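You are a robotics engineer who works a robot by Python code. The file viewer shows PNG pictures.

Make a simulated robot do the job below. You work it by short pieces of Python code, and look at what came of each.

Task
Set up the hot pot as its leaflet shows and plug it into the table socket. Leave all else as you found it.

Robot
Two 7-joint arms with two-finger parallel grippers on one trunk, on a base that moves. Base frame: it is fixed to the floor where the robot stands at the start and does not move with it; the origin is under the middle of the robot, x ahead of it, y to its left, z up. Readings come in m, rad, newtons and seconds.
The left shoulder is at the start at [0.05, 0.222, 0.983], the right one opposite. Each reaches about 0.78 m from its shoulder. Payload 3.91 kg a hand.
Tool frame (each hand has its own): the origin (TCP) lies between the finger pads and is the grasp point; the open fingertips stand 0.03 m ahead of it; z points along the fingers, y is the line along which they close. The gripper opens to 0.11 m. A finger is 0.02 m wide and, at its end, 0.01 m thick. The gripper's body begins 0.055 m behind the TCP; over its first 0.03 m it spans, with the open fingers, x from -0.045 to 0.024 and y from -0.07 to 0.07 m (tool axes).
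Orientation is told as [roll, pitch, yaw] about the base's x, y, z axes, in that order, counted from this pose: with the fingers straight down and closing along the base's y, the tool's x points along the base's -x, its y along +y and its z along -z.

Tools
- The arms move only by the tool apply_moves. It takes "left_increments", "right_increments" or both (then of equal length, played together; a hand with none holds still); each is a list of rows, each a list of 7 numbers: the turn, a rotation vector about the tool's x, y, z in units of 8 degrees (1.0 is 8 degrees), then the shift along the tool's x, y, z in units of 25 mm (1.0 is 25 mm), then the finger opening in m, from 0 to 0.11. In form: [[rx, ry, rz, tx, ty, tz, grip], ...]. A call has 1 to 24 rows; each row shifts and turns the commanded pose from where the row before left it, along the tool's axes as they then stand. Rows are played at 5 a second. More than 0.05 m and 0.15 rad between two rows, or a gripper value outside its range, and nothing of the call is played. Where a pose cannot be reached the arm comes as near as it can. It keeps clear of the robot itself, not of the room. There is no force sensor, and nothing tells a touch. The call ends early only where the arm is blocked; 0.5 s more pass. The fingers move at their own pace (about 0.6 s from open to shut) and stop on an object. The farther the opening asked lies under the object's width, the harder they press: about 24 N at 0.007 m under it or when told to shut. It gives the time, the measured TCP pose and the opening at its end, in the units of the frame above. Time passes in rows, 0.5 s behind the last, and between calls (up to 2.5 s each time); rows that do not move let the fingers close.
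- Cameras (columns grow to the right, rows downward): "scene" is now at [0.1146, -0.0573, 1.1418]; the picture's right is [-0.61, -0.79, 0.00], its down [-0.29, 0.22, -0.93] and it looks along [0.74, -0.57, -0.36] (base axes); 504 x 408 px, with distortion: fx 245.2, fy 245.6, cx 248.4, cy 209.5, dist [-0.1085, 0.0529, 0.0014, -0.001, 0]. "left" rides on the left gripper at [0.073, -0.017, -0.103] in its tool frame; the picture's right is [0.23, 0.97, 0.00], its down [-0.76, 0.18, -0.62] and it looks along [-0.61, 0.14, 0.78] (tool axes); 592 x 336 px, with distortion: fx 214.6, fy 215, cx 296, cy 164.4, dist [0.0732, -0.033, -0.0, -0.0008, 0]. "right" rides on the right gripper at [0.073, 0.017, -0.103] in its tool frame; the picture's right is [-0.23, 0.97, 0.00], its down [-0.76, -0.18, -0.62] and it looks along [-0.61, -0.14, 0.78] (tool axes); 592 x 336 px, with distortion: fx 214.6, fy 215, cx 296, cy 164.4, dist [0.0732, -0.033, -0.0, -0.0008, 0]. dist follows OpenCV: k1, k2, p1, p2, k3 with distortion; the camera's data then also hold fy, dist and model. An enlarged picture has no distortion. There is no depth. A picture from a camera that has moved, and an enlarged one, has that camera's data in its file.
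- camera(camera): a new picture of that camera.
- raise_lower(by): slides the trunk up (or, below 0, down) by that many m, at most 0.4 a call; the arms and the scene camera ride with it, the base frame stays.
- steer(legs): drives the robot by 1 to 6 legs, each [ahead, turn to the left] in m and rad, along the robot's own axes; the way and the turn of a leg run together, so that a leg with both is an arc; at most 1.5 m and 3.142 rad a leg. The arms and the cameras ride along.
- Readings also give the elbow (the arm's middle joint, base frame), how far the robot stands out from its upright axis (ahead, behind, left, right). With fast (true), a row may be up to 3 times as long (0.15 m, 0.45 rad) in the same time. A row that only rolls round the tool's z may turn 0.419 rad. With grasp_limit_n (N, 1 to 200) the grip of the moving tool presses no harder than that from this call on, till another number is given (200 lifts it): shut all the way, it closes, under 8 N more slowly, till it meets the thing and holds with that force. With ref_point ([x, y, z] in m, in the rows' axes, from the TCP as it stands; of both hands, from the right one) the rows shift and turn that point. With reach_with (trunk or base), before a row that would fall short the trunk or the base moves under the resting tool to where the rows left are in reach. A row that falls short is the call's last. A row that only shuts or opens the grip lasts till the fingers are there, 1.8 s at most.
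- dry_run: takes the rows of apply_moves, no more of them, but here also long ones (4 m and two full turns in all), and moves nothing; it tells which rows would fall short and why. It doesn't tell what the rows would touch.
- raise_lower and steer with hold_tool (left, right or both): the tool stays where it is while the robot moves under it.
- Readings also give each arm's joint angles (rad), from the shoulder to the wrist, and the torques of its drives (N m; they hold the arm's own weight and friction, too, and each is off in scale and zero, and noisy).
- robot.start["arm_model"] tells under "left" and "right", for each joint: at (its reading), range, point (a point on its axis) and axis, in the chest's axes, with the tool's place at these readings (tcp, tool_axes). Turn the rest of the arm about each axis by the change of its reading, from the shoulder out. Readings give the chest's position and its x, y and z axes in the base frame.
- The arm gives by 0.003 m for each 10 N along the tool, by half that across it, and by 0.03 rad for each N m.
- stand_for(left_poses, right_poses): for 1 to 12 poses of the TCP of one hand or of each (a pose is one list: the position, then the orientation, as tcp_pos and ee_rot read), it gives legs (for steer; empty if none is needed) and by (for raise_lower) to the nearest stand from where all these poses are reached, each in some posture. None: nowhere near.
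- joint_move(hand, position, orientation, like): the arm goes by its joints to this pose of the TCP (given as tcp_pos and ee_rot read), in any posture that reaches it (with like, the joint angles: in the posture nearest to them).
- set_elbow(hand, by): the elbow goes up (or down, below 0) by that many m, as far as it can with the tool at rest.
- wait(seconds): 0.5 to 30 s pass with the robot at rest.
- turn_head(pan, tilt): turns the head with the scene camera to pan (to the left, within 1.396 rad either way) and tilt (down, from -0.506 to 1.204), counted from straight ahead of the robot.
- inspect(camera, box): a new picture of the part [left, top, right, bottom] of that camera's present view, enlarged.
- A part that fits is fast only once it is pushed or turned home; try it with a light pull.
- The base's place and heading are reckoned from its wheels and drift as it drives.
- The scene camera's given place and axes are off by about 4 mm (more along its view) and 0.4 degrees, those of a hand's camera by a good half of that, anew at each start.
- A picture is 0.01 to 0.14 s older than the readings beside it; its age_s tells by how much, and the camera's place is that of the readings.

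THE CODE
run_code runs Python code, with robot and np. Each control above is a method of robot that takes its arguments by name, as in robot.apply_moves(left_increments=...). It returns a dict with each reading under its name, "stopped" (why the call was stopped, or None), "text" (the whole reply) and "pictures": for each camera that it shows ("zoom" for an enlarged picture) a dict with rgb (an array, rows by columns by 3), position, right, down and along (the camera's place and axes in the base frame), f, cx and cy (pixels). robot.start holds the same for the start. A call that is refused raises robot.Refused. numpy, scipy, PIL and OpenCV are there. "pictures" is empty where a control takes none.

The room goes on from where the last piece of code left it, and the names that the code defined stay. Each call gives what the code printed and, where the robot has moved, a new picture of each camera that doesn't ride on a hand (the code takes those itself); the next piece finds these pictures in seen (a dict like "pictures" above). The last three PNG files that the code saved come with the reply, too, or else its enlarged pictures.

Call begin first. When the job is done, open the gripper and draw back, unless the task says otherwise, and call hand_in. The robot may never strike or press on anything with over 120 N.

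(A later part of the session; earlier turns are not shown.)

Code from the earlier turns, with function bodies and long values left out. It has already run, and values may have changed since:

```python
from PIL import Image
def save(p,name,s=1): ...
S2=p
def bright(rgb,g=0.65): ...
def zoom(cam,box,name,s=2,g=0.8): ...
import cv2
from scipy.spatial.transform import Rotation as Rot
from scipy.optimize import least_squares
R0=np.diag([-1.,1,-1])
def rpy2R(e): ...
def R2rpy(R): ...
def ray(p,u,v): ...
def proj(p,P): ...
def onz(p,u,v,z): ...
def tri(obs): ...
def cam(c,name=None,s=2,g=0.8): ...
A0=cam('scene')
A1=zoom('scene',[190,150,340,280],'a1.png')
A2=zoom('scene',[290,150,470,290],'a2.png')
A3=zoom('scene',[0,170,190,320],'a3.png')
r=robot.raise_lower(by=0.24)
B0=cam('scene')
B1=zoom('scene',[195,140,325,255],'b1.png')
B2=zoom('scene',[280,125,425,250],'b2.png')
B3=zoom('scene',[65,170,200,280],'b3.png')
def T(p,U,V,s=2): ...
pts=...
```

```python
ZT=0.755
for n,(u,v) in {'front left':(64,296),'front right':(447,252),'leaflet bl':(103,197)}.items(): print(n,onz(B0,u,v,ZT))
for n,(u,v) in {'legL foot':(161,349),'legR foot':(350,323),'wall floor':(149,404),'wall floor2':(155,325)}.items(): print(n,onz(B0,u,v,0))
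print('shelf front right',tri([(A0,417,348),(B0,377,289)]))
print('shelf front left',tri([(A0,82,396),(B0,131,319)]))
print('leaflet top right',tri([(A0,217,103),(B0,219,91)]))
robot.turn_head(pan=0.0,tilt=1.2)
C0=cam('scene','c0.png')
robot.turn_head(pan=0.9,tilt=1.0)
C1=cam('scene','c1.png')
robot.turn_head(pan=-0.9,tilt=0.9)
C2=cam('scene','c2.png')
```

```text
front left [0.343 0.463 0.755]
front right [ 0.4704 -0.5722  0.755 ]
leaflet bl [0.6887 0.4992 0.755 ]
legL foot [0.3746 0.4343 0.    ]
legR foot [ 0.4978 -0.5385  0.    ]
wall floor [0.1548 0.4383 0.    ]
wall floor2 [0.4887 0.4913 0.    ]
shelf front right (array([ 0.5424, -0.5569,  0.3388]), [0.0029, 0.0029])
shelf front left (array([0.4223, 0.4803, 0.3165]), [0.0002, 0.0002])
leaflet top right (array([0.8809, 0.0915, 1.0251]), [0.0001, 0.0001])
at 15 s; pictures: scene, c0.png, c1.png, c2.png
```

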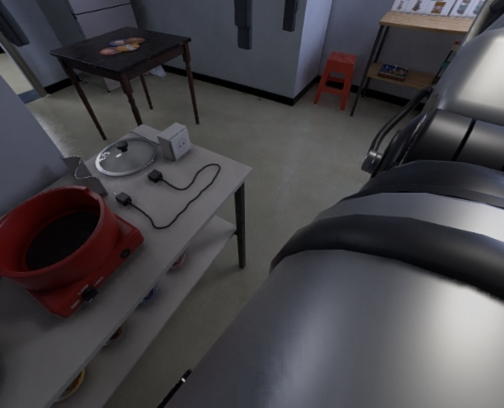

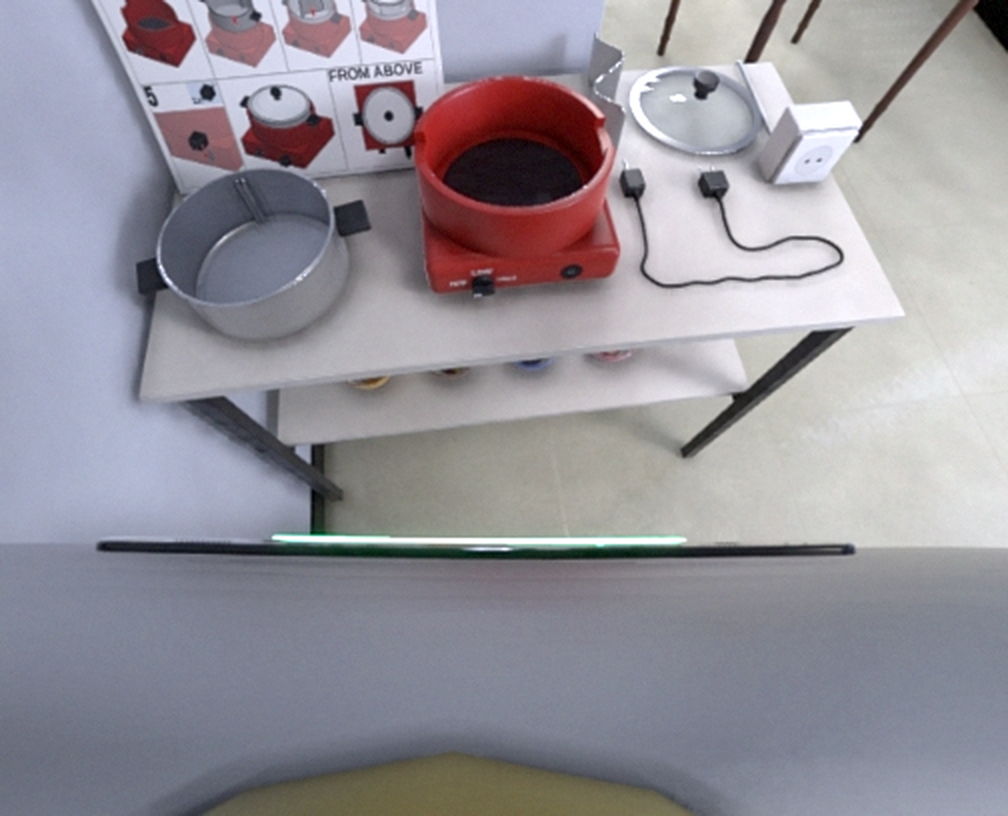

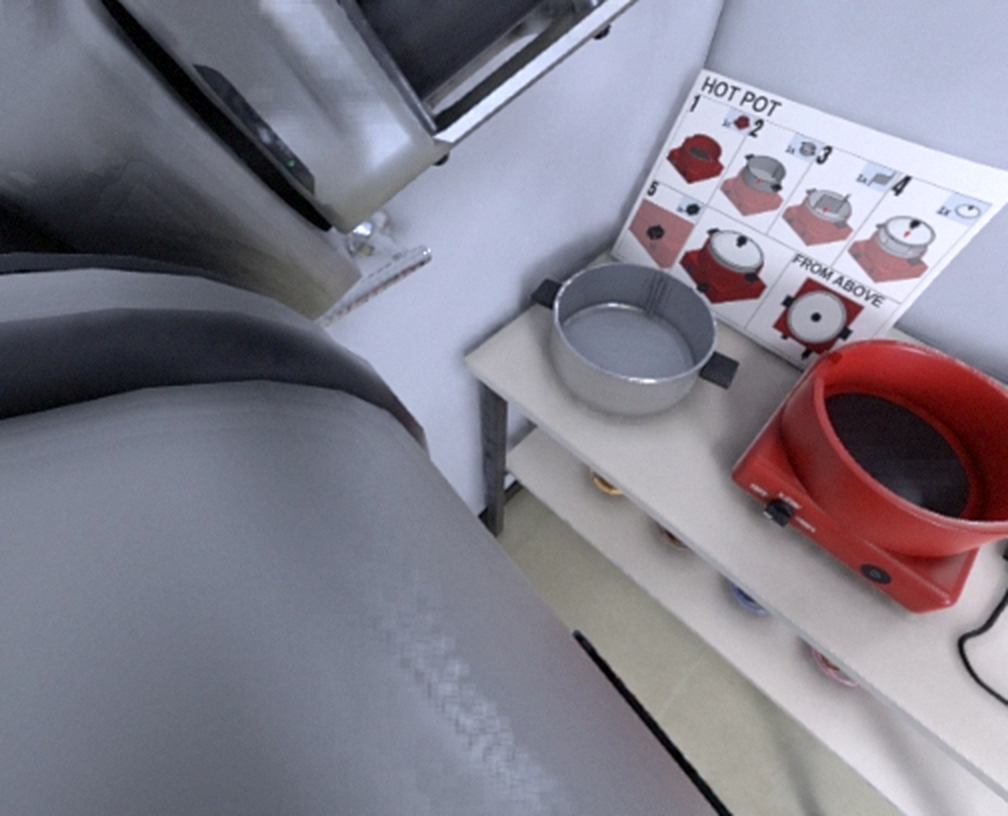

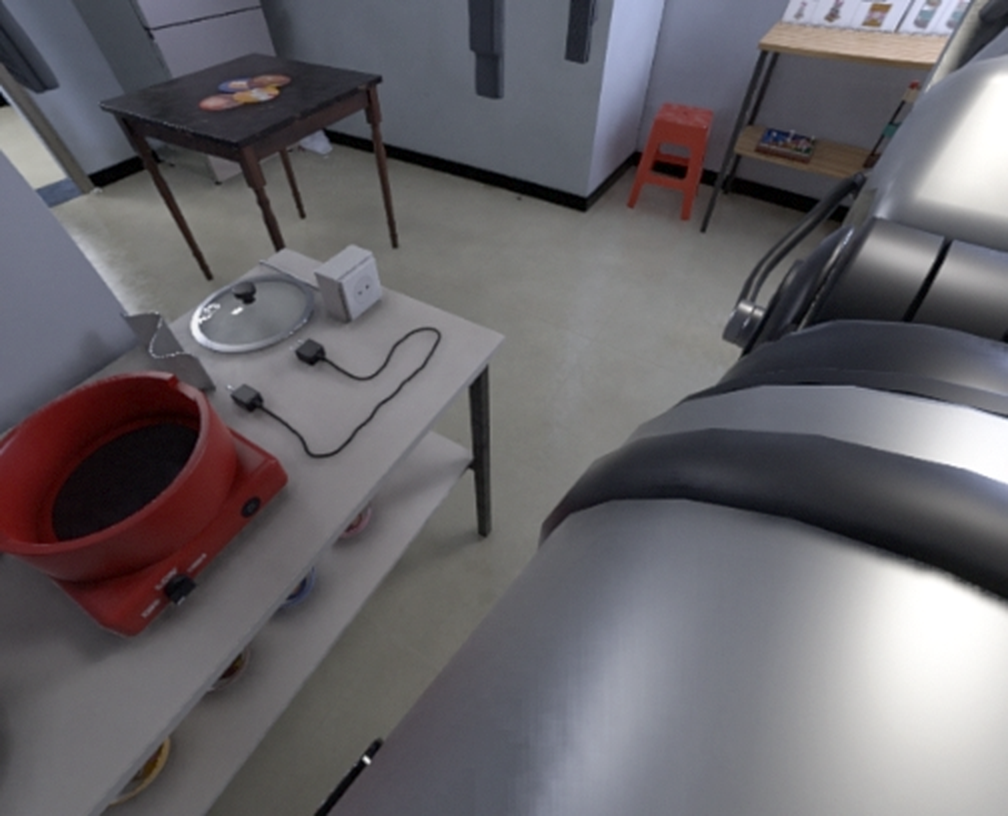

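```python
ST={}
def upd(r):
    for k,v in r.items():
        if k not in('pictures','text'): ST[k]=v
    return r
upd(robot.wait(seconds=0.5))
def pose(h): return np.array(ST[h+'_tcp_pos']),rpy2R(ST[h+'_ee_rot'])
GR={'left':0.11,'right':0.11}
def rows_from(p,R,path,grips):
    out=[]
    for (p1,R1),g in zip(path,grips):
        rv=Rot.from_matrix(R.T@R1).as_rotvec(); t=R.T@(p1-p)
        out.append([*(rv/np.radians(8)),*(t/0.025),float(g)]); p,R=p1,R1
    return [[float(x) for x in r] for r in out]
def interp(p,R,p1,R1,n):
    rv=Rot.from_matrix(R.T@R1).as_rotvec()
    return [(p+(p1-p)*k/n,R@Rot.from_rotvec(rv*k/n).as_matrix()) for k in range(1,n+1)]
def nsteps(p,R,p1,R1,ds,da):
    return max(1,int(np.ceil(np.linalg.norm(p1-p)/ds-1e-6)),int(np.ceil(Rot.from_matrix(R.T@R1).magnitude()/da-1e-6)))
def show(hs=('left','right')):
    for h in hs:
        print(h,'pos',ST[h+'_tcp_pos'],'rot',np.degrees(ST[h+'_ee_rot']).round(1),'w',ST[h+'_gripper_width'],'elb',ST[h+'_elbow'],'\n   q',ST[h+'_joint angles'],'tq',ST[h+'_joint torques'])
    print('base',ST['robot x, y, heading'],'chest',ST['chest position'],'out',ST['stands out'],'t',ST['t'])
def plan(tg,ds=0.025,da=0.1):
    P={h:pose(h) for h in tg}
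    T_={h:(P[h][0] if t[0] is None else np.array(t[0],float),P[h][1] if t[1] is None else t[1]) for h,t in tg.items()}
    n=max(nsteps(*P[h],*T_[h],ds,da) for h in tg)
    return {h:rows_from(*P[h],interp(*P[h],*T_[h],n),[GR[h]]*n) for h in tg},n
def go(tg,ds=0.025,da=0.1,quiet=False,**kw):
    rows,n=plan(tg,ds,da)
    for i in range(0,n,24):
        r=upd(robot.apply_moves(**{h+'_increments':rows[h][i:i+24] for h in tg},**kw))
        if r['stopped']: print('STOPPED',r['stopped']); break
    extra=[l for l in r['text'].split('\n') if not l.split(':')[0] in ST]
    if extra: print(extra)
    if not quiet: show(tuple(tg))
    return r
def mv(h,p=None,R=None,**kw): return go({h:(p,R)},**kw)
def dry(tg,ds=0.04,da=0.14):
    rows,n=plan(tg,ds,da)
    if n>24:
        rows,n=plan(tg,ds*n/23,da*n/23)
    r=robot.dry_run(**{h+'_increments':rows[h] for h in tg}); print(r['text']); return r
def grip(d,n=3,**kw):
    GR.update(d)
    r=upd(robot.apply_moves(**{h+'_increments':[[0,0,0,0,0,0,g]]*n for h,g in d.items()},**kw))
    print({h:ST[h+'_gripper_width'] for h in d},r['stopped']); return r
def E(r,p,y): return rpy2R(np.radians([r,p,y]))
def head(pan,tilt): return upd(robot.turn_head(pan=pan,tilt=tilt))
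head(1.39,0.5); D0=cam('scene','d0.png')
head(0.45,0.6)
zoom('scene',[150,95,330,245],'z1.png')
dry({'right':([0.5,-0.5,1.2],E(0,60,0))})
```

```text
right hand would fall short: row 5, 6, 7, 8 (row 5: joint 2, 6 at its end (1 is at the shoulder); short by 0.02 m and 0.122 rad; no clear posture reaches the last pose from here; it does with the base 0.2 m ahead and 0.0 to the left; with reach_with the robot looks for a place from which the rows are in reach)
at 20 s; pictures: scene, d0.png, z1.png
```

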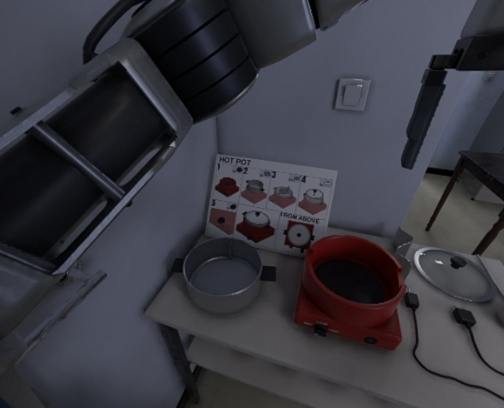

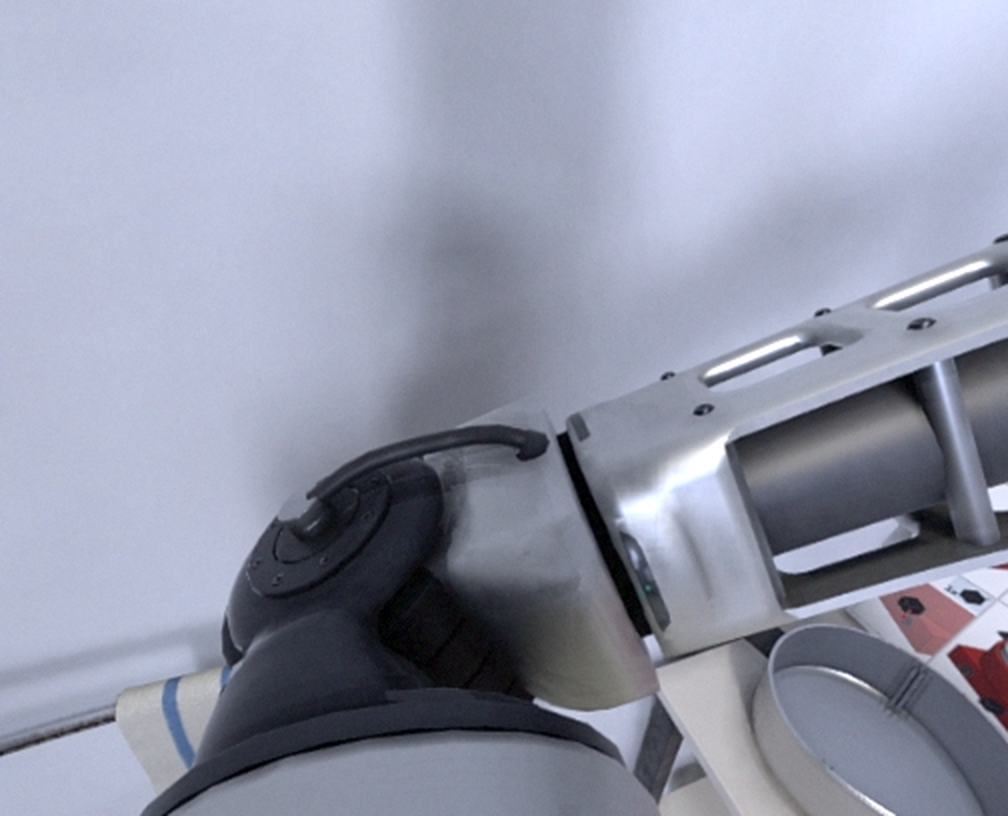

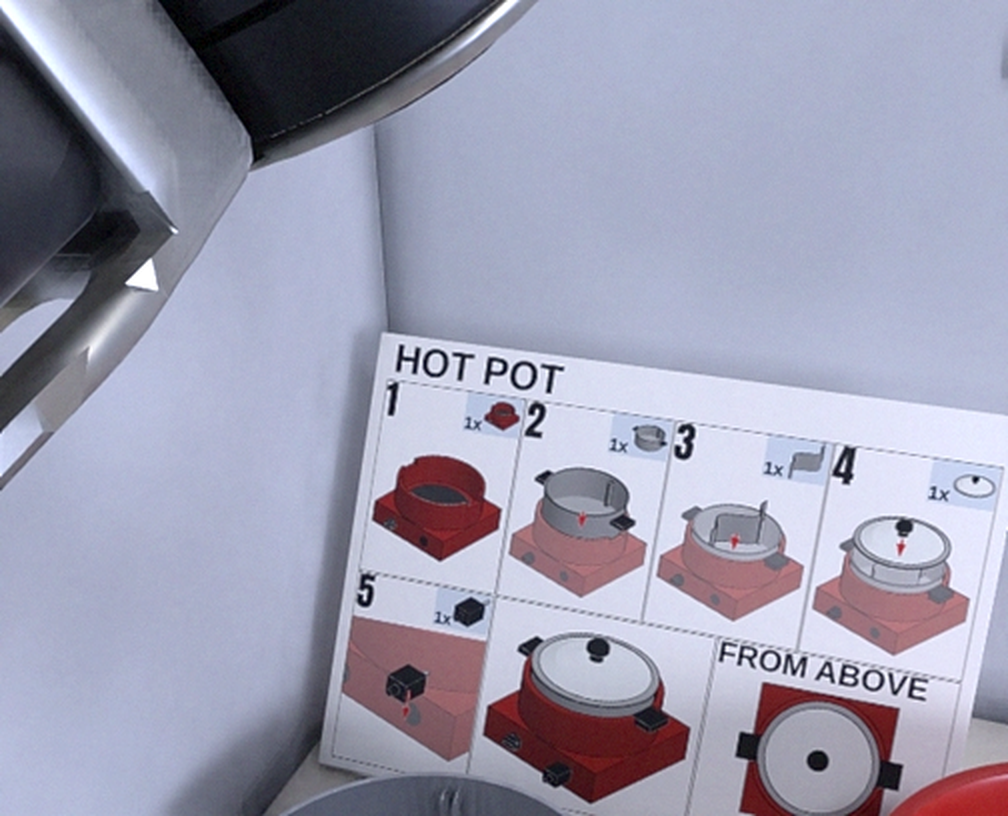

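```python
print('mount',tri([T(S2,38,338),T(C1,365,237)]))
Ry=Rot.from_euler('z',7,degrees=True).as_matrix()
for z in (0.95,1.0,1.05): print(z,Ry.T@onz(*T(C1,428,255),z),Ry.T@onz(*T(C1,330,322),z),Ry.T@onz(*T(D0,5,745),z))
dry({'right':([0.33,-0.5,1.2],E(0,0,140))})
dry({'right':([0.33,-0.5,1.2],E(0,0,-140))})
```

```text
mount (array([0.2321, 0.4456, 1.0319]), [0.0016, 0.0016])
0.95 [0.3681 0.4342 0.95  ] [0.2241 0.4269 0.95  ] [-0.2525  0.4063  0.95  ]
1.0 [0.3311 0.3824 1.    ] [0.2062 0.376  1.    ] [-0.2142  0.3676  1.    ]
1.05 [0.294  0.3305 1.05  ] [0.1883 0.3252 1.05  ] [-0.1759  0.3289  1.05  ]
every row is in reach
every row is in reach
at 20 s; pictures: scene
```

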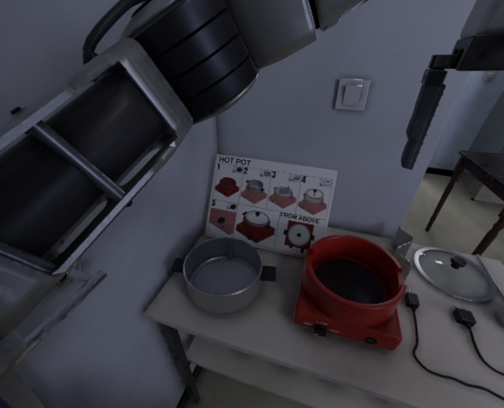

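```python
mv('right',[0.35,-0.45,1.2],E(0,0,140),da=0.14)
F0=cam('right','f0.png')
```

```text
right pos [0.3487, -0.4492, 1.2012] rot [ -0.1   0.3 140.2] w 0.11 elb [0.0782, -0.5088, 1.3043] 
   q [-0.148, 1.833, 0.497, 1.724, 1.89, -1.854, -2.162] tq [5.42, 10.51, 5.81, -1.93, 0.02, 0.12, 0.01]
base [-0.0014, -0.001, -0.001] chest [-0.0007, -0.0006, 1.2196] out [0.442, 0.293, 0.293, 0.57] t 23.6
at 24 s; pictures: scene, f0.png
```

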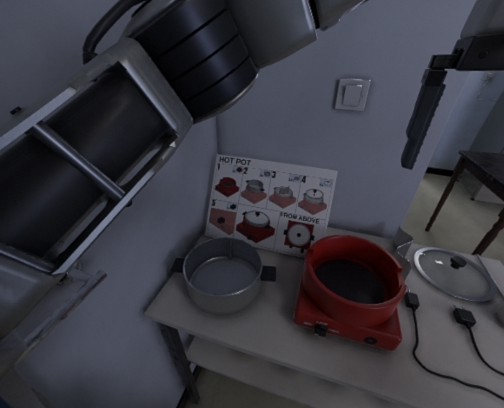

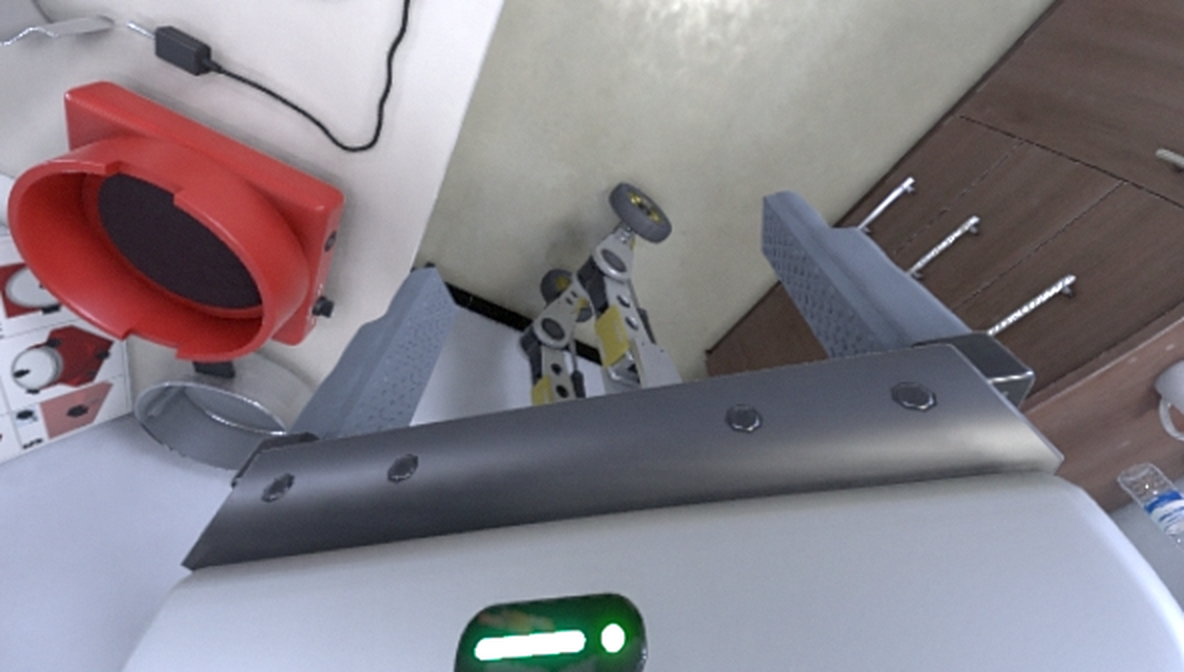

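```python
for n,(u,v) in {'cab1':(708,352),'cab2':(1058,2),'cab3':(780,283)}.items(): print(n,Ry.T@onz(*T(F0,u,v),0.0),Ry.T@onz(*T(F0,u,v),0.1))
Rt=E(0,-35,125)
dry({'right':([0.33,-0.42,1.2],Rt)})
dry({'right':([0.3,-0.42,1.2],E(0,-25,125))})
```

```text
cab1 [-0.6433  0.2083  0.    ] [-0.5688  0.1499  0.1   ]
cab2 [-0.6445 -1.0683  0.    ] [-0.5699 -1.0288  0.1   ]
cab3 [-0.6514 -0.1707  0.    ] [-0.5762 -0.2     0.1   ]
every row is in reach
every row is in reach
at 24 s; pictures: scene
```

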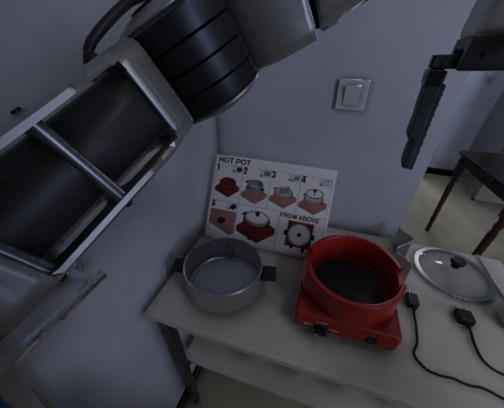

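```python
mv('right',[0.25,-0.45,1.15],E(0,-40,115),da=0.14)
F1=cam('right','f0.png')
```

```text
right pos [0.2518, -0.4499, 1.1491] rot [  0.1 -40.5 114.5] w 0.11 elb [0.017, -0.5115, 1.2987] 
   q [0.588, 1.878, -0.628, 1.637, 2.445, -1.888, -2.023] tq [3.72, 9.13, 5.15, -0.89, 0.36, -0.26, 0.06]
base [-0.0014, -0.001, -0.001] chest [-0.0003, -0.0011, 1.2256] out [0.443, 0.293, 0.293, 0.612] t 25.3
at 25 s; pictures: scene, f0.png
```

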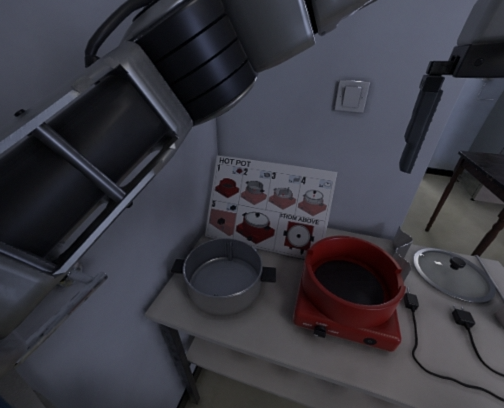

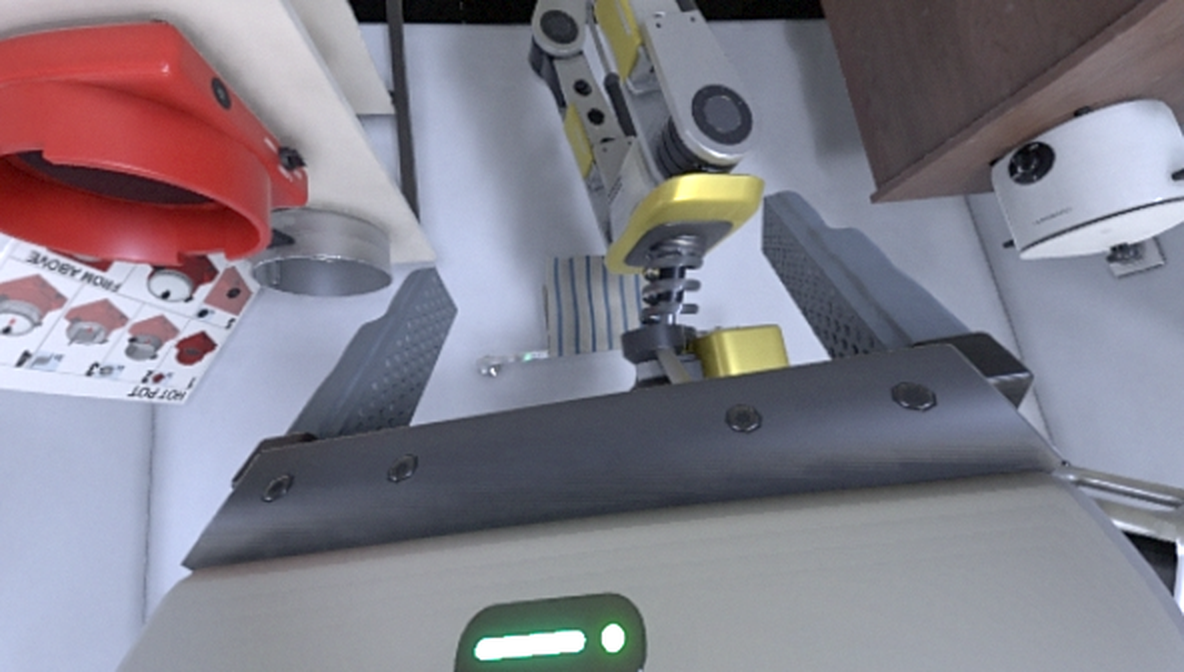

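```python
mv('right',[0.35,-0.40,1.2],E(0,0,90),da=0.14)
head(0.0,0.85)
G1=zoom('scene',[110,300,230,400],'z1.png')
# wall corner bearings
def bear(p,U,V):
    o,d=ray(*T(p,U,V)); return o[:2],d[:2]/np.linalg.norm(d[:2])
def cross2(a,b):
    t=np.linalg.solve(np.array([a[1],-b[1]]).T,b[0]-a[0]); return np.r_[a[0]+a[1]*t[0],0]
print(Ry.T@cross2(bear(S2,455,20),bear(F1,150,450)),Ry.T@cross2(bear(C1,715,40),bear(F1,148,600)))
def over(p,curves,name,s=2,g=0.8,cols=[(0,255,0),(255,255,0),(0,255,255),(255,0,255),(255,128,0)]):
    im=np.array(Image.fromarray(bright(p['rgb'],g)).resize((int(p['rgb'].shape[1]*s),int(p['rgb'].shape[0]*s)),Image.LANCZOS))
    for i,c in enumerate(curves):
        uv=(proj(p,np.array(c,float))+.5)*s-.5
        for q in uv:
            if np.all(np.abs(q)<5000): cv2.circle(im,(int(round(q[0])),int(round(q[1]))),1 if len(uv)>12 else 3,cols[i%len(cols)],-1)
    Image.fromarray(im).save(name)
def circ(c,r,n=90): a=np.linspace(0,2*np.pi,n,endpoint=False); return np.array(c)+np.stack([r*np.cos(a),r*np.sin(a),0*a],1)
def fitcirc(obs,x0,fixz=None,fixr=None):
    def res(x):
        z=x[2] if fixz is None else fixz; r=x[3] if fixr is None else fixr
        return [np.linalg.norm(onz(*o,z)[:2]-x[:2])-r for o in obs]
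    s=least_squares(res,x0); return s.x,np.abs(s.fun).max()
potobs=[T(A3,*q) for q in [(138,420),(200,326),(300,255),(450,190),(620,166),(760,188),(803,250),(760,345),(600,445),(350,506),(200,490)]]+[T(B3,*q) for q in [(167,440),(220,310),(350,200),(570,139),(730,172),(807,290),(765,430),(600,555),(380,607),(230,568)]]
print('pot rim',fitcirc(potobs,[0.52,0.31,0.845,0.105]))
colobs=[T(B1,*q) for q in [(200,360),(250,418),(350,468),(480,490),(620,466),(720,395),(700,178),(600,118),(460,97),(330,120),(230,185)]]+[T(A1,*q) for q in [(170,285),(280,335),(470,358),(640,335),(740,290),(650,115),(450,83),(250,110)]]
print('collar inner',fitcirc(colobs,[0.62,-0.02,0.9,0.11]))
```

```text
right pos [0.3486, -0.3959, 1.2023] rot [ 0.3  0.3 90.3] w 0.11 elb [0.0721, -0.4707, 1.3845] 
   q [-0.009, 2.142, 0.171, 1.841, 2.155, -1.562, -1.257] tq [6.06, 8.03, 4.61, -2.32, -0.1, -0.03, -0.13]
base [-0.0014, -0.001, -0.001] chest [-0.0005, 0.0006, 1.2193] out [0.442, 0.293, 0.293, 0.541] t 27.0
[0.9694 0.4323 0.    ] [0.9564 0.4239 0.    ]
pot rim (array([0.5248, 0.3145, 0.8483, 0.1124]), np.float64(0.004478386286006539))
collar inner (array([ 0.6183, -0.0185,  0.9002,  0.1116]), np.float64(0.0020521467348148525))
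at 28 s; pictures: scene, z1.png
```

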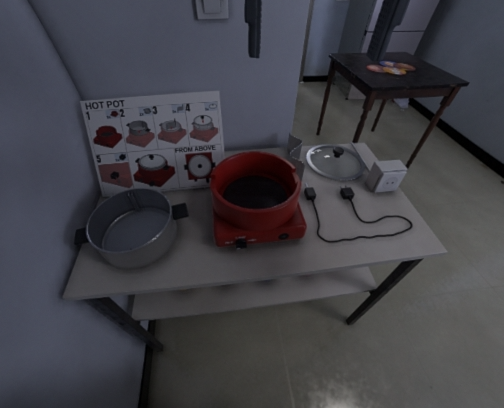

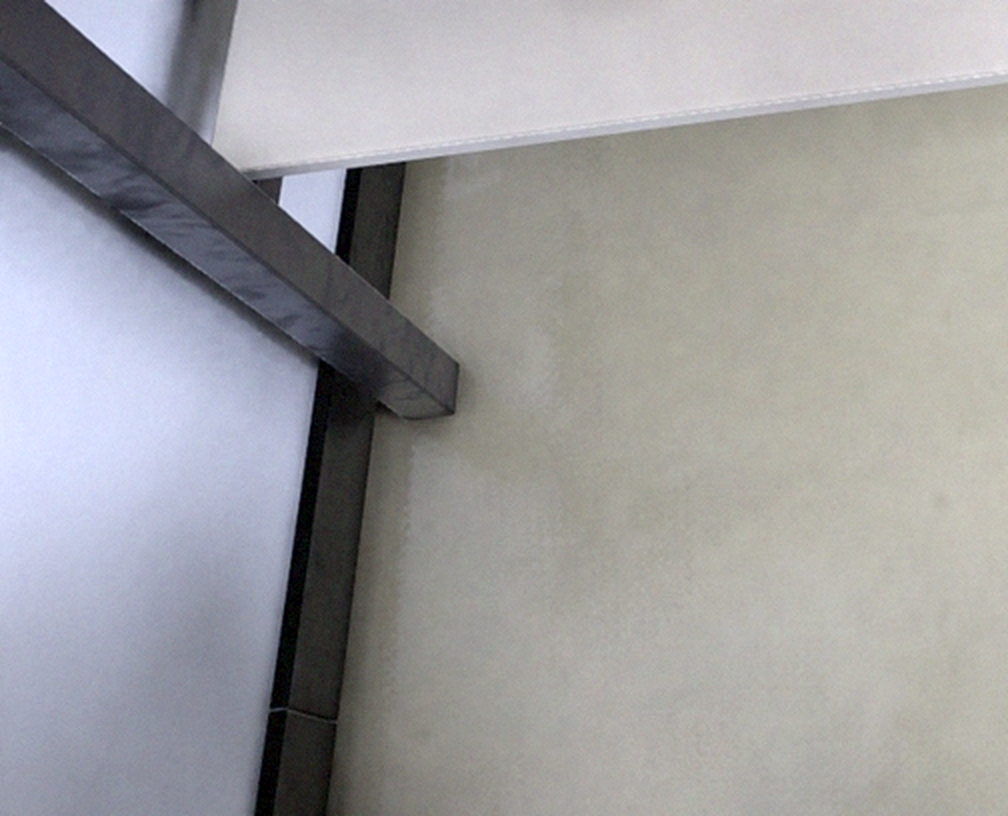

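```python
print([Ry.T@onz(*T(G1,*q),0) for q in [(405,170),(328,812),(455,414),(458,364)]])
AM=robot.start['arm_model']
def fk(h,q):
    m=AM[h]; R=np.eye(3); t=np.zeros(3); P=[]
    for i in range(7):
        a=np.array(m['axis'][i]); a=a/np.linalg.norm(a); c=np.array(m['point'][i])
        P.append(R@c+t)
        Ri=Rot.from_rotvec(a*(q[i]-m['at'][i])).as_matrix()
        t=R@(c-Ri@c)+t; R=R@Ri
    return R@np.array(m['tcp'])+t,R@np.array(m['tool_axes']).T,np.array(P)
def Rz(d): return Rot.from_euler('z',d,degrees=True).as_matrix()
def iks(h,p,R,base,n=40,seed=0,q0=None):
    # base: x,y,heading deg,chest z
    Rb=Rz(base[2]); ob=np.array([base[0],base[1],base[3]])
    pl=Rb.T@(np.array(p)-ob); Rl=Rb.T@R
    lo,hi=np.array(AM[h]['range']).T; rng=np.random.default_rng(seed); out=[]
    def res(q):
        a,B,_=fk(h,q); return np.r_[a-pl,0.2*Rot.from_matrix(Rl.T@B).as_rotvec()]
    for k in range(n):
        qq=rng.uniform(lo,hi) if q0 is None or k else np.clip(q0,lo+1e-3,hi-1e-3)
        s=least_squares(res,qq,bounds=(lo,hi),max_nfev=40)
        if s.cost<1e-7:
            P=fk(h,s.x)[2]; out.append((s.x,Rb@P[3]+ob,float(np.min(np.r_[s.x-lo,hi-s.x]))))
    return out
print(fk('right',ST['right_joint angles'])[0]+ST['chest position'],ST['right_tcp_pos'])
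def axang(a,d): return Rot.from_rotvec(np.array(a,float)/np.linalg.norm(a)*np.radians(d)).as_matrix()
pc=np.array([0.5245,0.3145,0.835]); pyaw=18; bc=np.array([0.6183,-0.0185,0.91]); byaw=7
def handposes(c,yaw,leanL=30,leanR=0,r=0.135):
    ey=Rz(yaw)@[0,1,0]; ex=Rz(yaw)@[1,0,0]
    return {'left':(c+r*ey,axang(ex,leanL)@E(0,0,yaw+90)),'right':(c-r*ey,axang(ex,leanR)@E(0,0,yaw+90))}
import time;t0=time.time()
base=(0.131,-0.085,17,1.1)
for nm,hp in (('pick',handposes(pc,pyaw)),('place',handposes(bc,byaw))):
    for h in hp:
        print(nm,h,'fingers',hp[h][1][:,2])
        for q,e,m in sorted(iks(h,*hp[h],base,n=14),key=lambda s:-s[1][2]): print('  ',q.round(2),Ry.T@e,round(m,2))
print(time.time()-t0)
```

```text
[array([0.5699, 0.4256, 0.    ]), array([0.2248, 0.4232, 0.    ]), array([ 0.4162,  0.3747, -0.    ]), array([0.4447, 0.376 , 0.    ])]
[ 0.3485 -0.3976  1.1991] [0.3488, -0.3973, 1.2009]
pick left fingers [-0.1545  0.4755 -0.866 ]
   [ 1.92 -0.26  2.51  1.47 -2.85 -0.56  1.33] [0.416  0.1117 1.1843] 0.01
   [ 1.91 -0.27  2.5   1.47 -2.83 -0.57  1.31] [0.4164 0.1097 1.1826] 0.03
   [ 1.21  0.9  -1.36  1.47  0.91 -1.76  2.13] [0.2787 0.3768 1.032 ] 0.25
   [ 1.12  0.88 -1.23  1.47  0.84 -1.8   2.09] [0.2763 0.3737 1.017 ] 0.2
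   [ 1.07  0.87 -1.16  1.47 -2.34  1.83 -1.08] [0.2752 0.3714 1.0087] 0.18
   [ 0.87  0.78 -0.82  1.47 -2.56  1.93 -1.21] [0.2722 0.3539 0.9679] 0.07
   [ 0.75 -0.22  0.58  1.47 -1.03 -1.68  0.88] [0.3484 0.1095 0.8972] 0.18
pick right fingers [ 0.  0. -1.]
   [ 1.48 -0.4  -1.78  0.56  1.67 -1.4  -0.63] [ 0.4456 -0.1332  1.0707] 0.0
   [ 1.46 -0.39 -1.73  0.56  1.62 -1.42 -0.63] [ 0.4456 -0.1338  1.0671] 0.01
   [ 1.32 -0.4  -1.32  0.56  1.16 -1.55 -0.66] [ 0.4397 -0.1336  1.0384] 0.0
   [ 1.32 -0.4  -1.32  0.56 -1.99  1.55  2.49] [ 0.4397 -0.1336  1.0382] 0.0
place left fingers [-0.0609  0.4963 -0.866 ]
   [ 1.92 -0.12 -2.27  1.14 -1.24  1.52 -0.68] [0.4152 0.1247 1.1885] 0.28
   [ 1.55  0.03 -1.63  1.14  1.25 -1.93  2.46] [0.4259 0.1667 1.0919] 0.08
   [ 1.54  0.03 -1.62  1.14 -1.89  1.93 -0.68] [0.4258 0.1668 1.0912] 0.08
   [ 1.52  0.03 -1.58  1.14  1.2  -1.96  2.45] [0.4255 0.1669 1.0836] 0.05
place right fingers [ 0.  0. -1.]
   [ 2.23  0.55 -2.52  1.72 -1.02  1.    2.49] [ 0.4458 -0.4153  1.2458] 0.04
   [-0.95  2.56  0.67  1.72  2.08 -1.04 -0.63] [ 0.4475 -0.4227  1.2372] 0.0
   [-0.95  2.56  0.67  1.72 -1.07  1.04  2.51] [ 0.4476 -0.4234  1.2365] 0.0
   [ 1.27  0.78 -1.17  1.72  1.39 -1.79 -0.51] [ 0.456  -0.4649  1.0415] 0.22
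   [ 1.1   0.7  -0.92  1.72 -1.89  1.93  2.59] [ 0.4529 -0.45    1.0035] 0.07
6.84407639503479
at 28 s; pictures: none, as the robot has not moved
```

```python
def tb(X,Y,hd,z): 
    p=Ry@[X,Y,0]; return (p[0],p[1],hd+7,z)
for base in (tb(0.14,-0.10,22,1.13),tb(0.13,-0.08,15,1.2)):
    print('BASE',np.round(base,3))
    for nm,hp in (('pick',handposes(pc,pyaw,25)),('place',handposes(bc,byaw,25))):
        for h in hp:
            print(nm,h)
            for q,e,m in sorted(iks(h,*hp[h],base,n=20),key=lambda s:-s[1][2]): print('  ',q.round(2),Ry.T@e,round(m,2))
```

```text
BASE [ 0.151 -0.082 29.     1.13 ]
pick left
   [ 1.83 -0.38  2.56  1.27 -2.77 -0.64  1.28] [0.396  0.1343 1.186 ] 0.0
   [ 1.82 -0.4   2.52  1.27 -2.71 -0.65  1.24] [0.3968 0.1296 1.1822] 0.0
   [ 1.81  0.39 -2.52  1.27  1.7  -1.09  2.19] [0.3199 0.323  1.1818] 0.05
   [ 1.39  0.62 -1.69  1.27 -2.03  1.53 -1.03] [0.2765 0.3628 1.0824] 0.48
   [ 1.36  0.62 -1.63  1.27 -2.07  1.56 -1.04] [0.2744 0.3626 1.0747] 0.45
   [ 1.17  0.6  -1.32  1.27  0.86 -1.68  2.01] [0.2663 0.3558 1.0353] 0.32
   [ 0.88  0.46 -0.76  1.27 -2.73  1.86 -1.38] [0.2629 0.3173 0.9676] 0.13
   [ 0.82 -0.4   0.62  1.27  2.07  1.55 -2.22] [0.3422 0.1076 0.9524] 0.0
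pick right
   [ 1.84 -0.25 -2.55  1.09 -0.66  0.9   2.62] [ 0.4971 -0.1041  1.1905] 0.02
   [ 1.77 -0.16 -2.36  1.09 -0.92  0.99  2.73] [ 0.5144 -0.1222  1.1727] 0.2
   [ 1.29  0.02 -1.49  1.09 -1.85  1.5   2.83] [ 0.5305 -0.1668  1.0497] 0.18
place left
   [ 1.64 -0.24 -1.88  0.97 -1.63  1.66 -0.76] [0.4002 0.1481 1.1431] 0.16
   [ 1.45 -0.21 -1.56  0.97  1.14 -1.84  2.34] [0.3979 0.1548 1.0953] 0.16
   [ 1.34 -0.22 -1.39  0.97  0.93 -1.94  2.28] [0.394  0.1505 1.0693] 0.07
   [ 1.28 -0.24 -1.27  0.97  0.78 -1.99  2.23] [0.3907 0.1447 1.0532] 0.02
place right
   [ 2.28 -0.38  2.57  2.01 -2.06 -0.78 -2.26] [ 0.4395 -0.1095  1.2989] 0.0
   [ 2.28 -0.38  2.57  2.01 -2.06 -0.78 -2.26] [ 0.4391 -0.1091  1.2988] 0.0
   [ 2.27 -0.39  2.56  2.01  1.09  0.78  0.88] [ 0.4389 -0.1081  1.298 ] 0.0
   [-0.8   2.22  0.48  2.01 -1.31  1.01  2.72] [ 0.4927 -0.4465  1.2477] 0.28
   [ 2.25  1.   -2.53  2.01 -1.38  1.11  2.75] [ 0.4931 -0.4609  1.2244] 0.04
   [ 1.19  1.18 -1.23  2.01  1.44 -1.62 -0.38] [ 0.4859 -0.4884  1.0876] 0.38
   [ 0.93  1.11 -0.9   2.01  1.36 -1.75 -0.4 ] [ 0.4818 -0.4823  1.0527] 0.26
   [ 0.68  0.97 -0.56  2.01  1.22 -1.94 -0.46] [ 0.4742 -0.4636  1.0033] 0.07
   [ 0.64  0.93 -0.49  2.01 -1.95  1.98  2.66] [ 0.4721 -0.4573  0.9917] 0.03
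BASE [ 0.139 -0.064 22.     1.2  ]
pick left
   [ 1.65 -0.33  2.47  1.28  0.53  0.54 -1.87] [0.4189 0.1384 1.2067] 0.07
   [ 1.65  0.51 -2.48  1.28  1.55 -1.04  2.34] [0.3437 0.3457 1.2059] 0.08
   [ 1.61 -0.38  2.38  1.28  0.69  0.57 -1.97] [0.4183 0.1268 1.1962] 0.02
   [ 1.58 -0.4   2.33  1.28 -2.38 -0.6   1.13] [0.4177 0.1209 1.1901] 0.0
   [ 1.31  0.69 -1.82  1.28 -2.03  1.38 -0.89] [0.3    0.3766 1.1336] 0.63
   [ 1.08  0.7  -1.43  1.28 -2.26  1.53 -0.99] [0.2814 0.3736 1.09  ] 0.48
   [ 0.91  0.66 -1.13  1.28  0.7  -1.63  2.05] [0.2704 0.3619 1.0563] 0.37
   [ 0.69  0.51 -0.67  1.28 -2.8   1.76 -1.31] [0.2607 0.3244 1.0047] 0.06
   [ 0.67 -0.31  0.63  1.28  2.17  1.48 -2.11] [0.3261 0.1192 0.9854] 0.09
   [ 0.63 -0.25  0.52  1.28 -0.88 -1.53  1.07] [0.3169 0.1325 0.9757] 0.15
pick right
   [ 1.51 -0.3  -2.36  0.78 -1.01  1.01  2.58] [ 0.4786 -0.1112  1.1687] 0.1
   [ 1.33 -0.19 -1.89  0.78  1.59 -1.21 -0.49] [ 0.4853 -0.1362  1.1251] 0.21
   [ 1.17 -0.17 -1.52  0.78  1.21 -1.38 -0.52] [ 0.4756 -0.1441  1.0879] 0.23
   [ 1.12 -0.18 -1.41  0.78 -2.05  1.42  2.6 ] [ 0.4705 -0.1444  1.0772] 0.22
   [ 1.   -0.22 -1.12  0.78  0.78 -1.53 -0.62] [ 0.4522 -0.1394  1.0518] 0.19
place left
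   [ 1.48 -0.17 -1.9   0.96 -1.74  1.6  -0.67] [0.4171 0.1569 1.167 ] 0.24
   [ 1.36 -0.14 -1.68  0.96 -1.98  1.72 -0.71] [0.4119 0.1624 1.1365] 0.26
   [ 1.11 -0.17 -1.23  0.96  0.64 -1.92  2.27] [0.393  0.1496 1.078 ] 0.09
   [ 1.   -0.22 -1.01  0.96 -2.79  1.98 -0.99] [0.3807 0.1322 1.0544] 0.03
   [ 0.82 -0.4  -0.57  0.96 -0.25 -1.99  1.87] [0.3543 0.0809 1.0268] 0.01
place right
   [-1.15  2.36  0.63  1.81  1.76 -0.9  -0.48] [ 0.4881 -0.422   1.2755] 0.0
   [ 1.92  0.84 -2.39  1.81 -1.46  0.99  2.67] [ 0.485  -0.4355  1.257 ] 0.18
   [ 0.94  0.95 -1.09  1.81  1.22 -1.6  -0.54] [ 0.4468 -0.4659  1.0972] 0.4
   [ 0.87  0.93 -0.99  1.81 -1.96  1.65  2.58] [ 0.443  -0.4627  1.0846] 0.36
   [ 0.59  0.73 -0.56  1.81  0.94 -1.9  -0.7 ] [ 0.421  -0.4301  1.0192] 0.11
   [ 0.5   0.61 -0.39  1.81  0.79 -2.01 -0.8 ] [ 0.4099 -0.4043  0.9911] 0.0
at 28 s; pictures: none, as the robot has not moved
```

```python
r=upd(robot.steer(legs=[[0,float(np.radians(-38))],[0.198,0],[0,float(np.radians(70))]])); print(r['stopped']); show()
head(-0.1,0.95)
H0=cam('scene','h0.png')
```

```text
None
left pos [0.5295, 0.0429, 1.2899] rot [ 0.  0. 34.] w 0.1103 elb [0.3221, 0.1975, 1.3507] 
   q [2.005, -0.096, -1.232, 1.086, 1.85, -2.014, 1.319] tq [11.87, 2.75, 3.77, -0.74, -0.05, 0.05, 0.08]
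right pos [0.6727, -0.2567, 1.2016] rot [  0.2   0.2 124.3] w 0.11 elb [0.4825, -0.4716, 1.3837] 
   q [-0.005, 2.136, 0.168, 1.841, 2.154, -1.564, -1.26] tq [6.35, 8.33, 4.9, -2.91, -0.04, 0.03, -0.08]
base [0.1642, -0.1206, 0.591] chest [0.1609, -0.1224, 1.2213] out [0.442, 0.293, 0.293, 0.543] t 34.8
at 36 s; pictures: scene, h0.png
```

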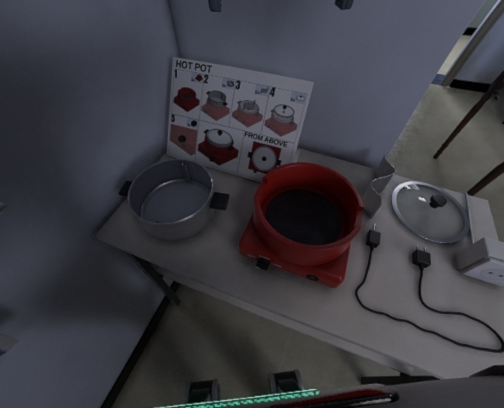

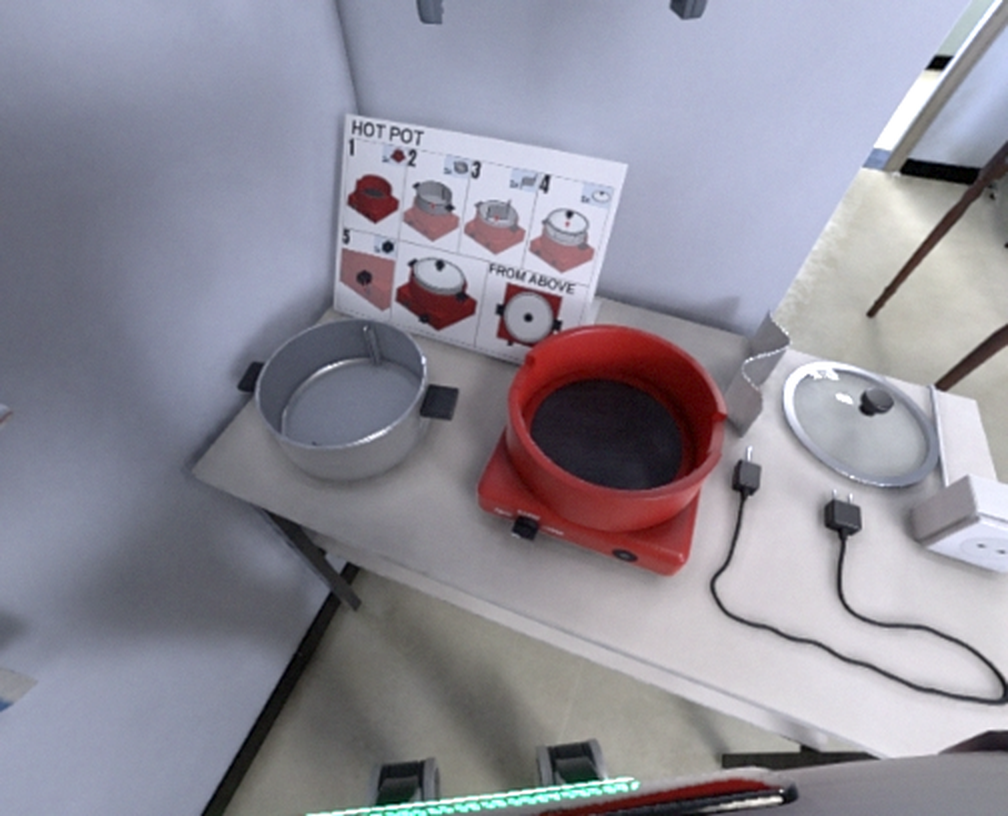

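```python
print(ST['chest axes'])
H1=zoom('scene',[110,145,240,250],'h1.png')
H2=zoom('scene',[235,155,375,295],'h2.png')
lm={k:tri(o)[0] for k,o in pts.items()}
over(H0,[list(lm.values())[:12],list(lm.values())[12:],circ([0.5248,0.3145,0.8483],0.1124),circ([0.6183,-0.0185,0.9002],0.1116)],'h0.png')
```

```text
[[0.8292, 0.559, 0.0], [-0.559, 0.8292, 0.0], [0.0, 0.0, 1.0]]
at 36 s; pictures: h1.png, h2.png, h0.png
```

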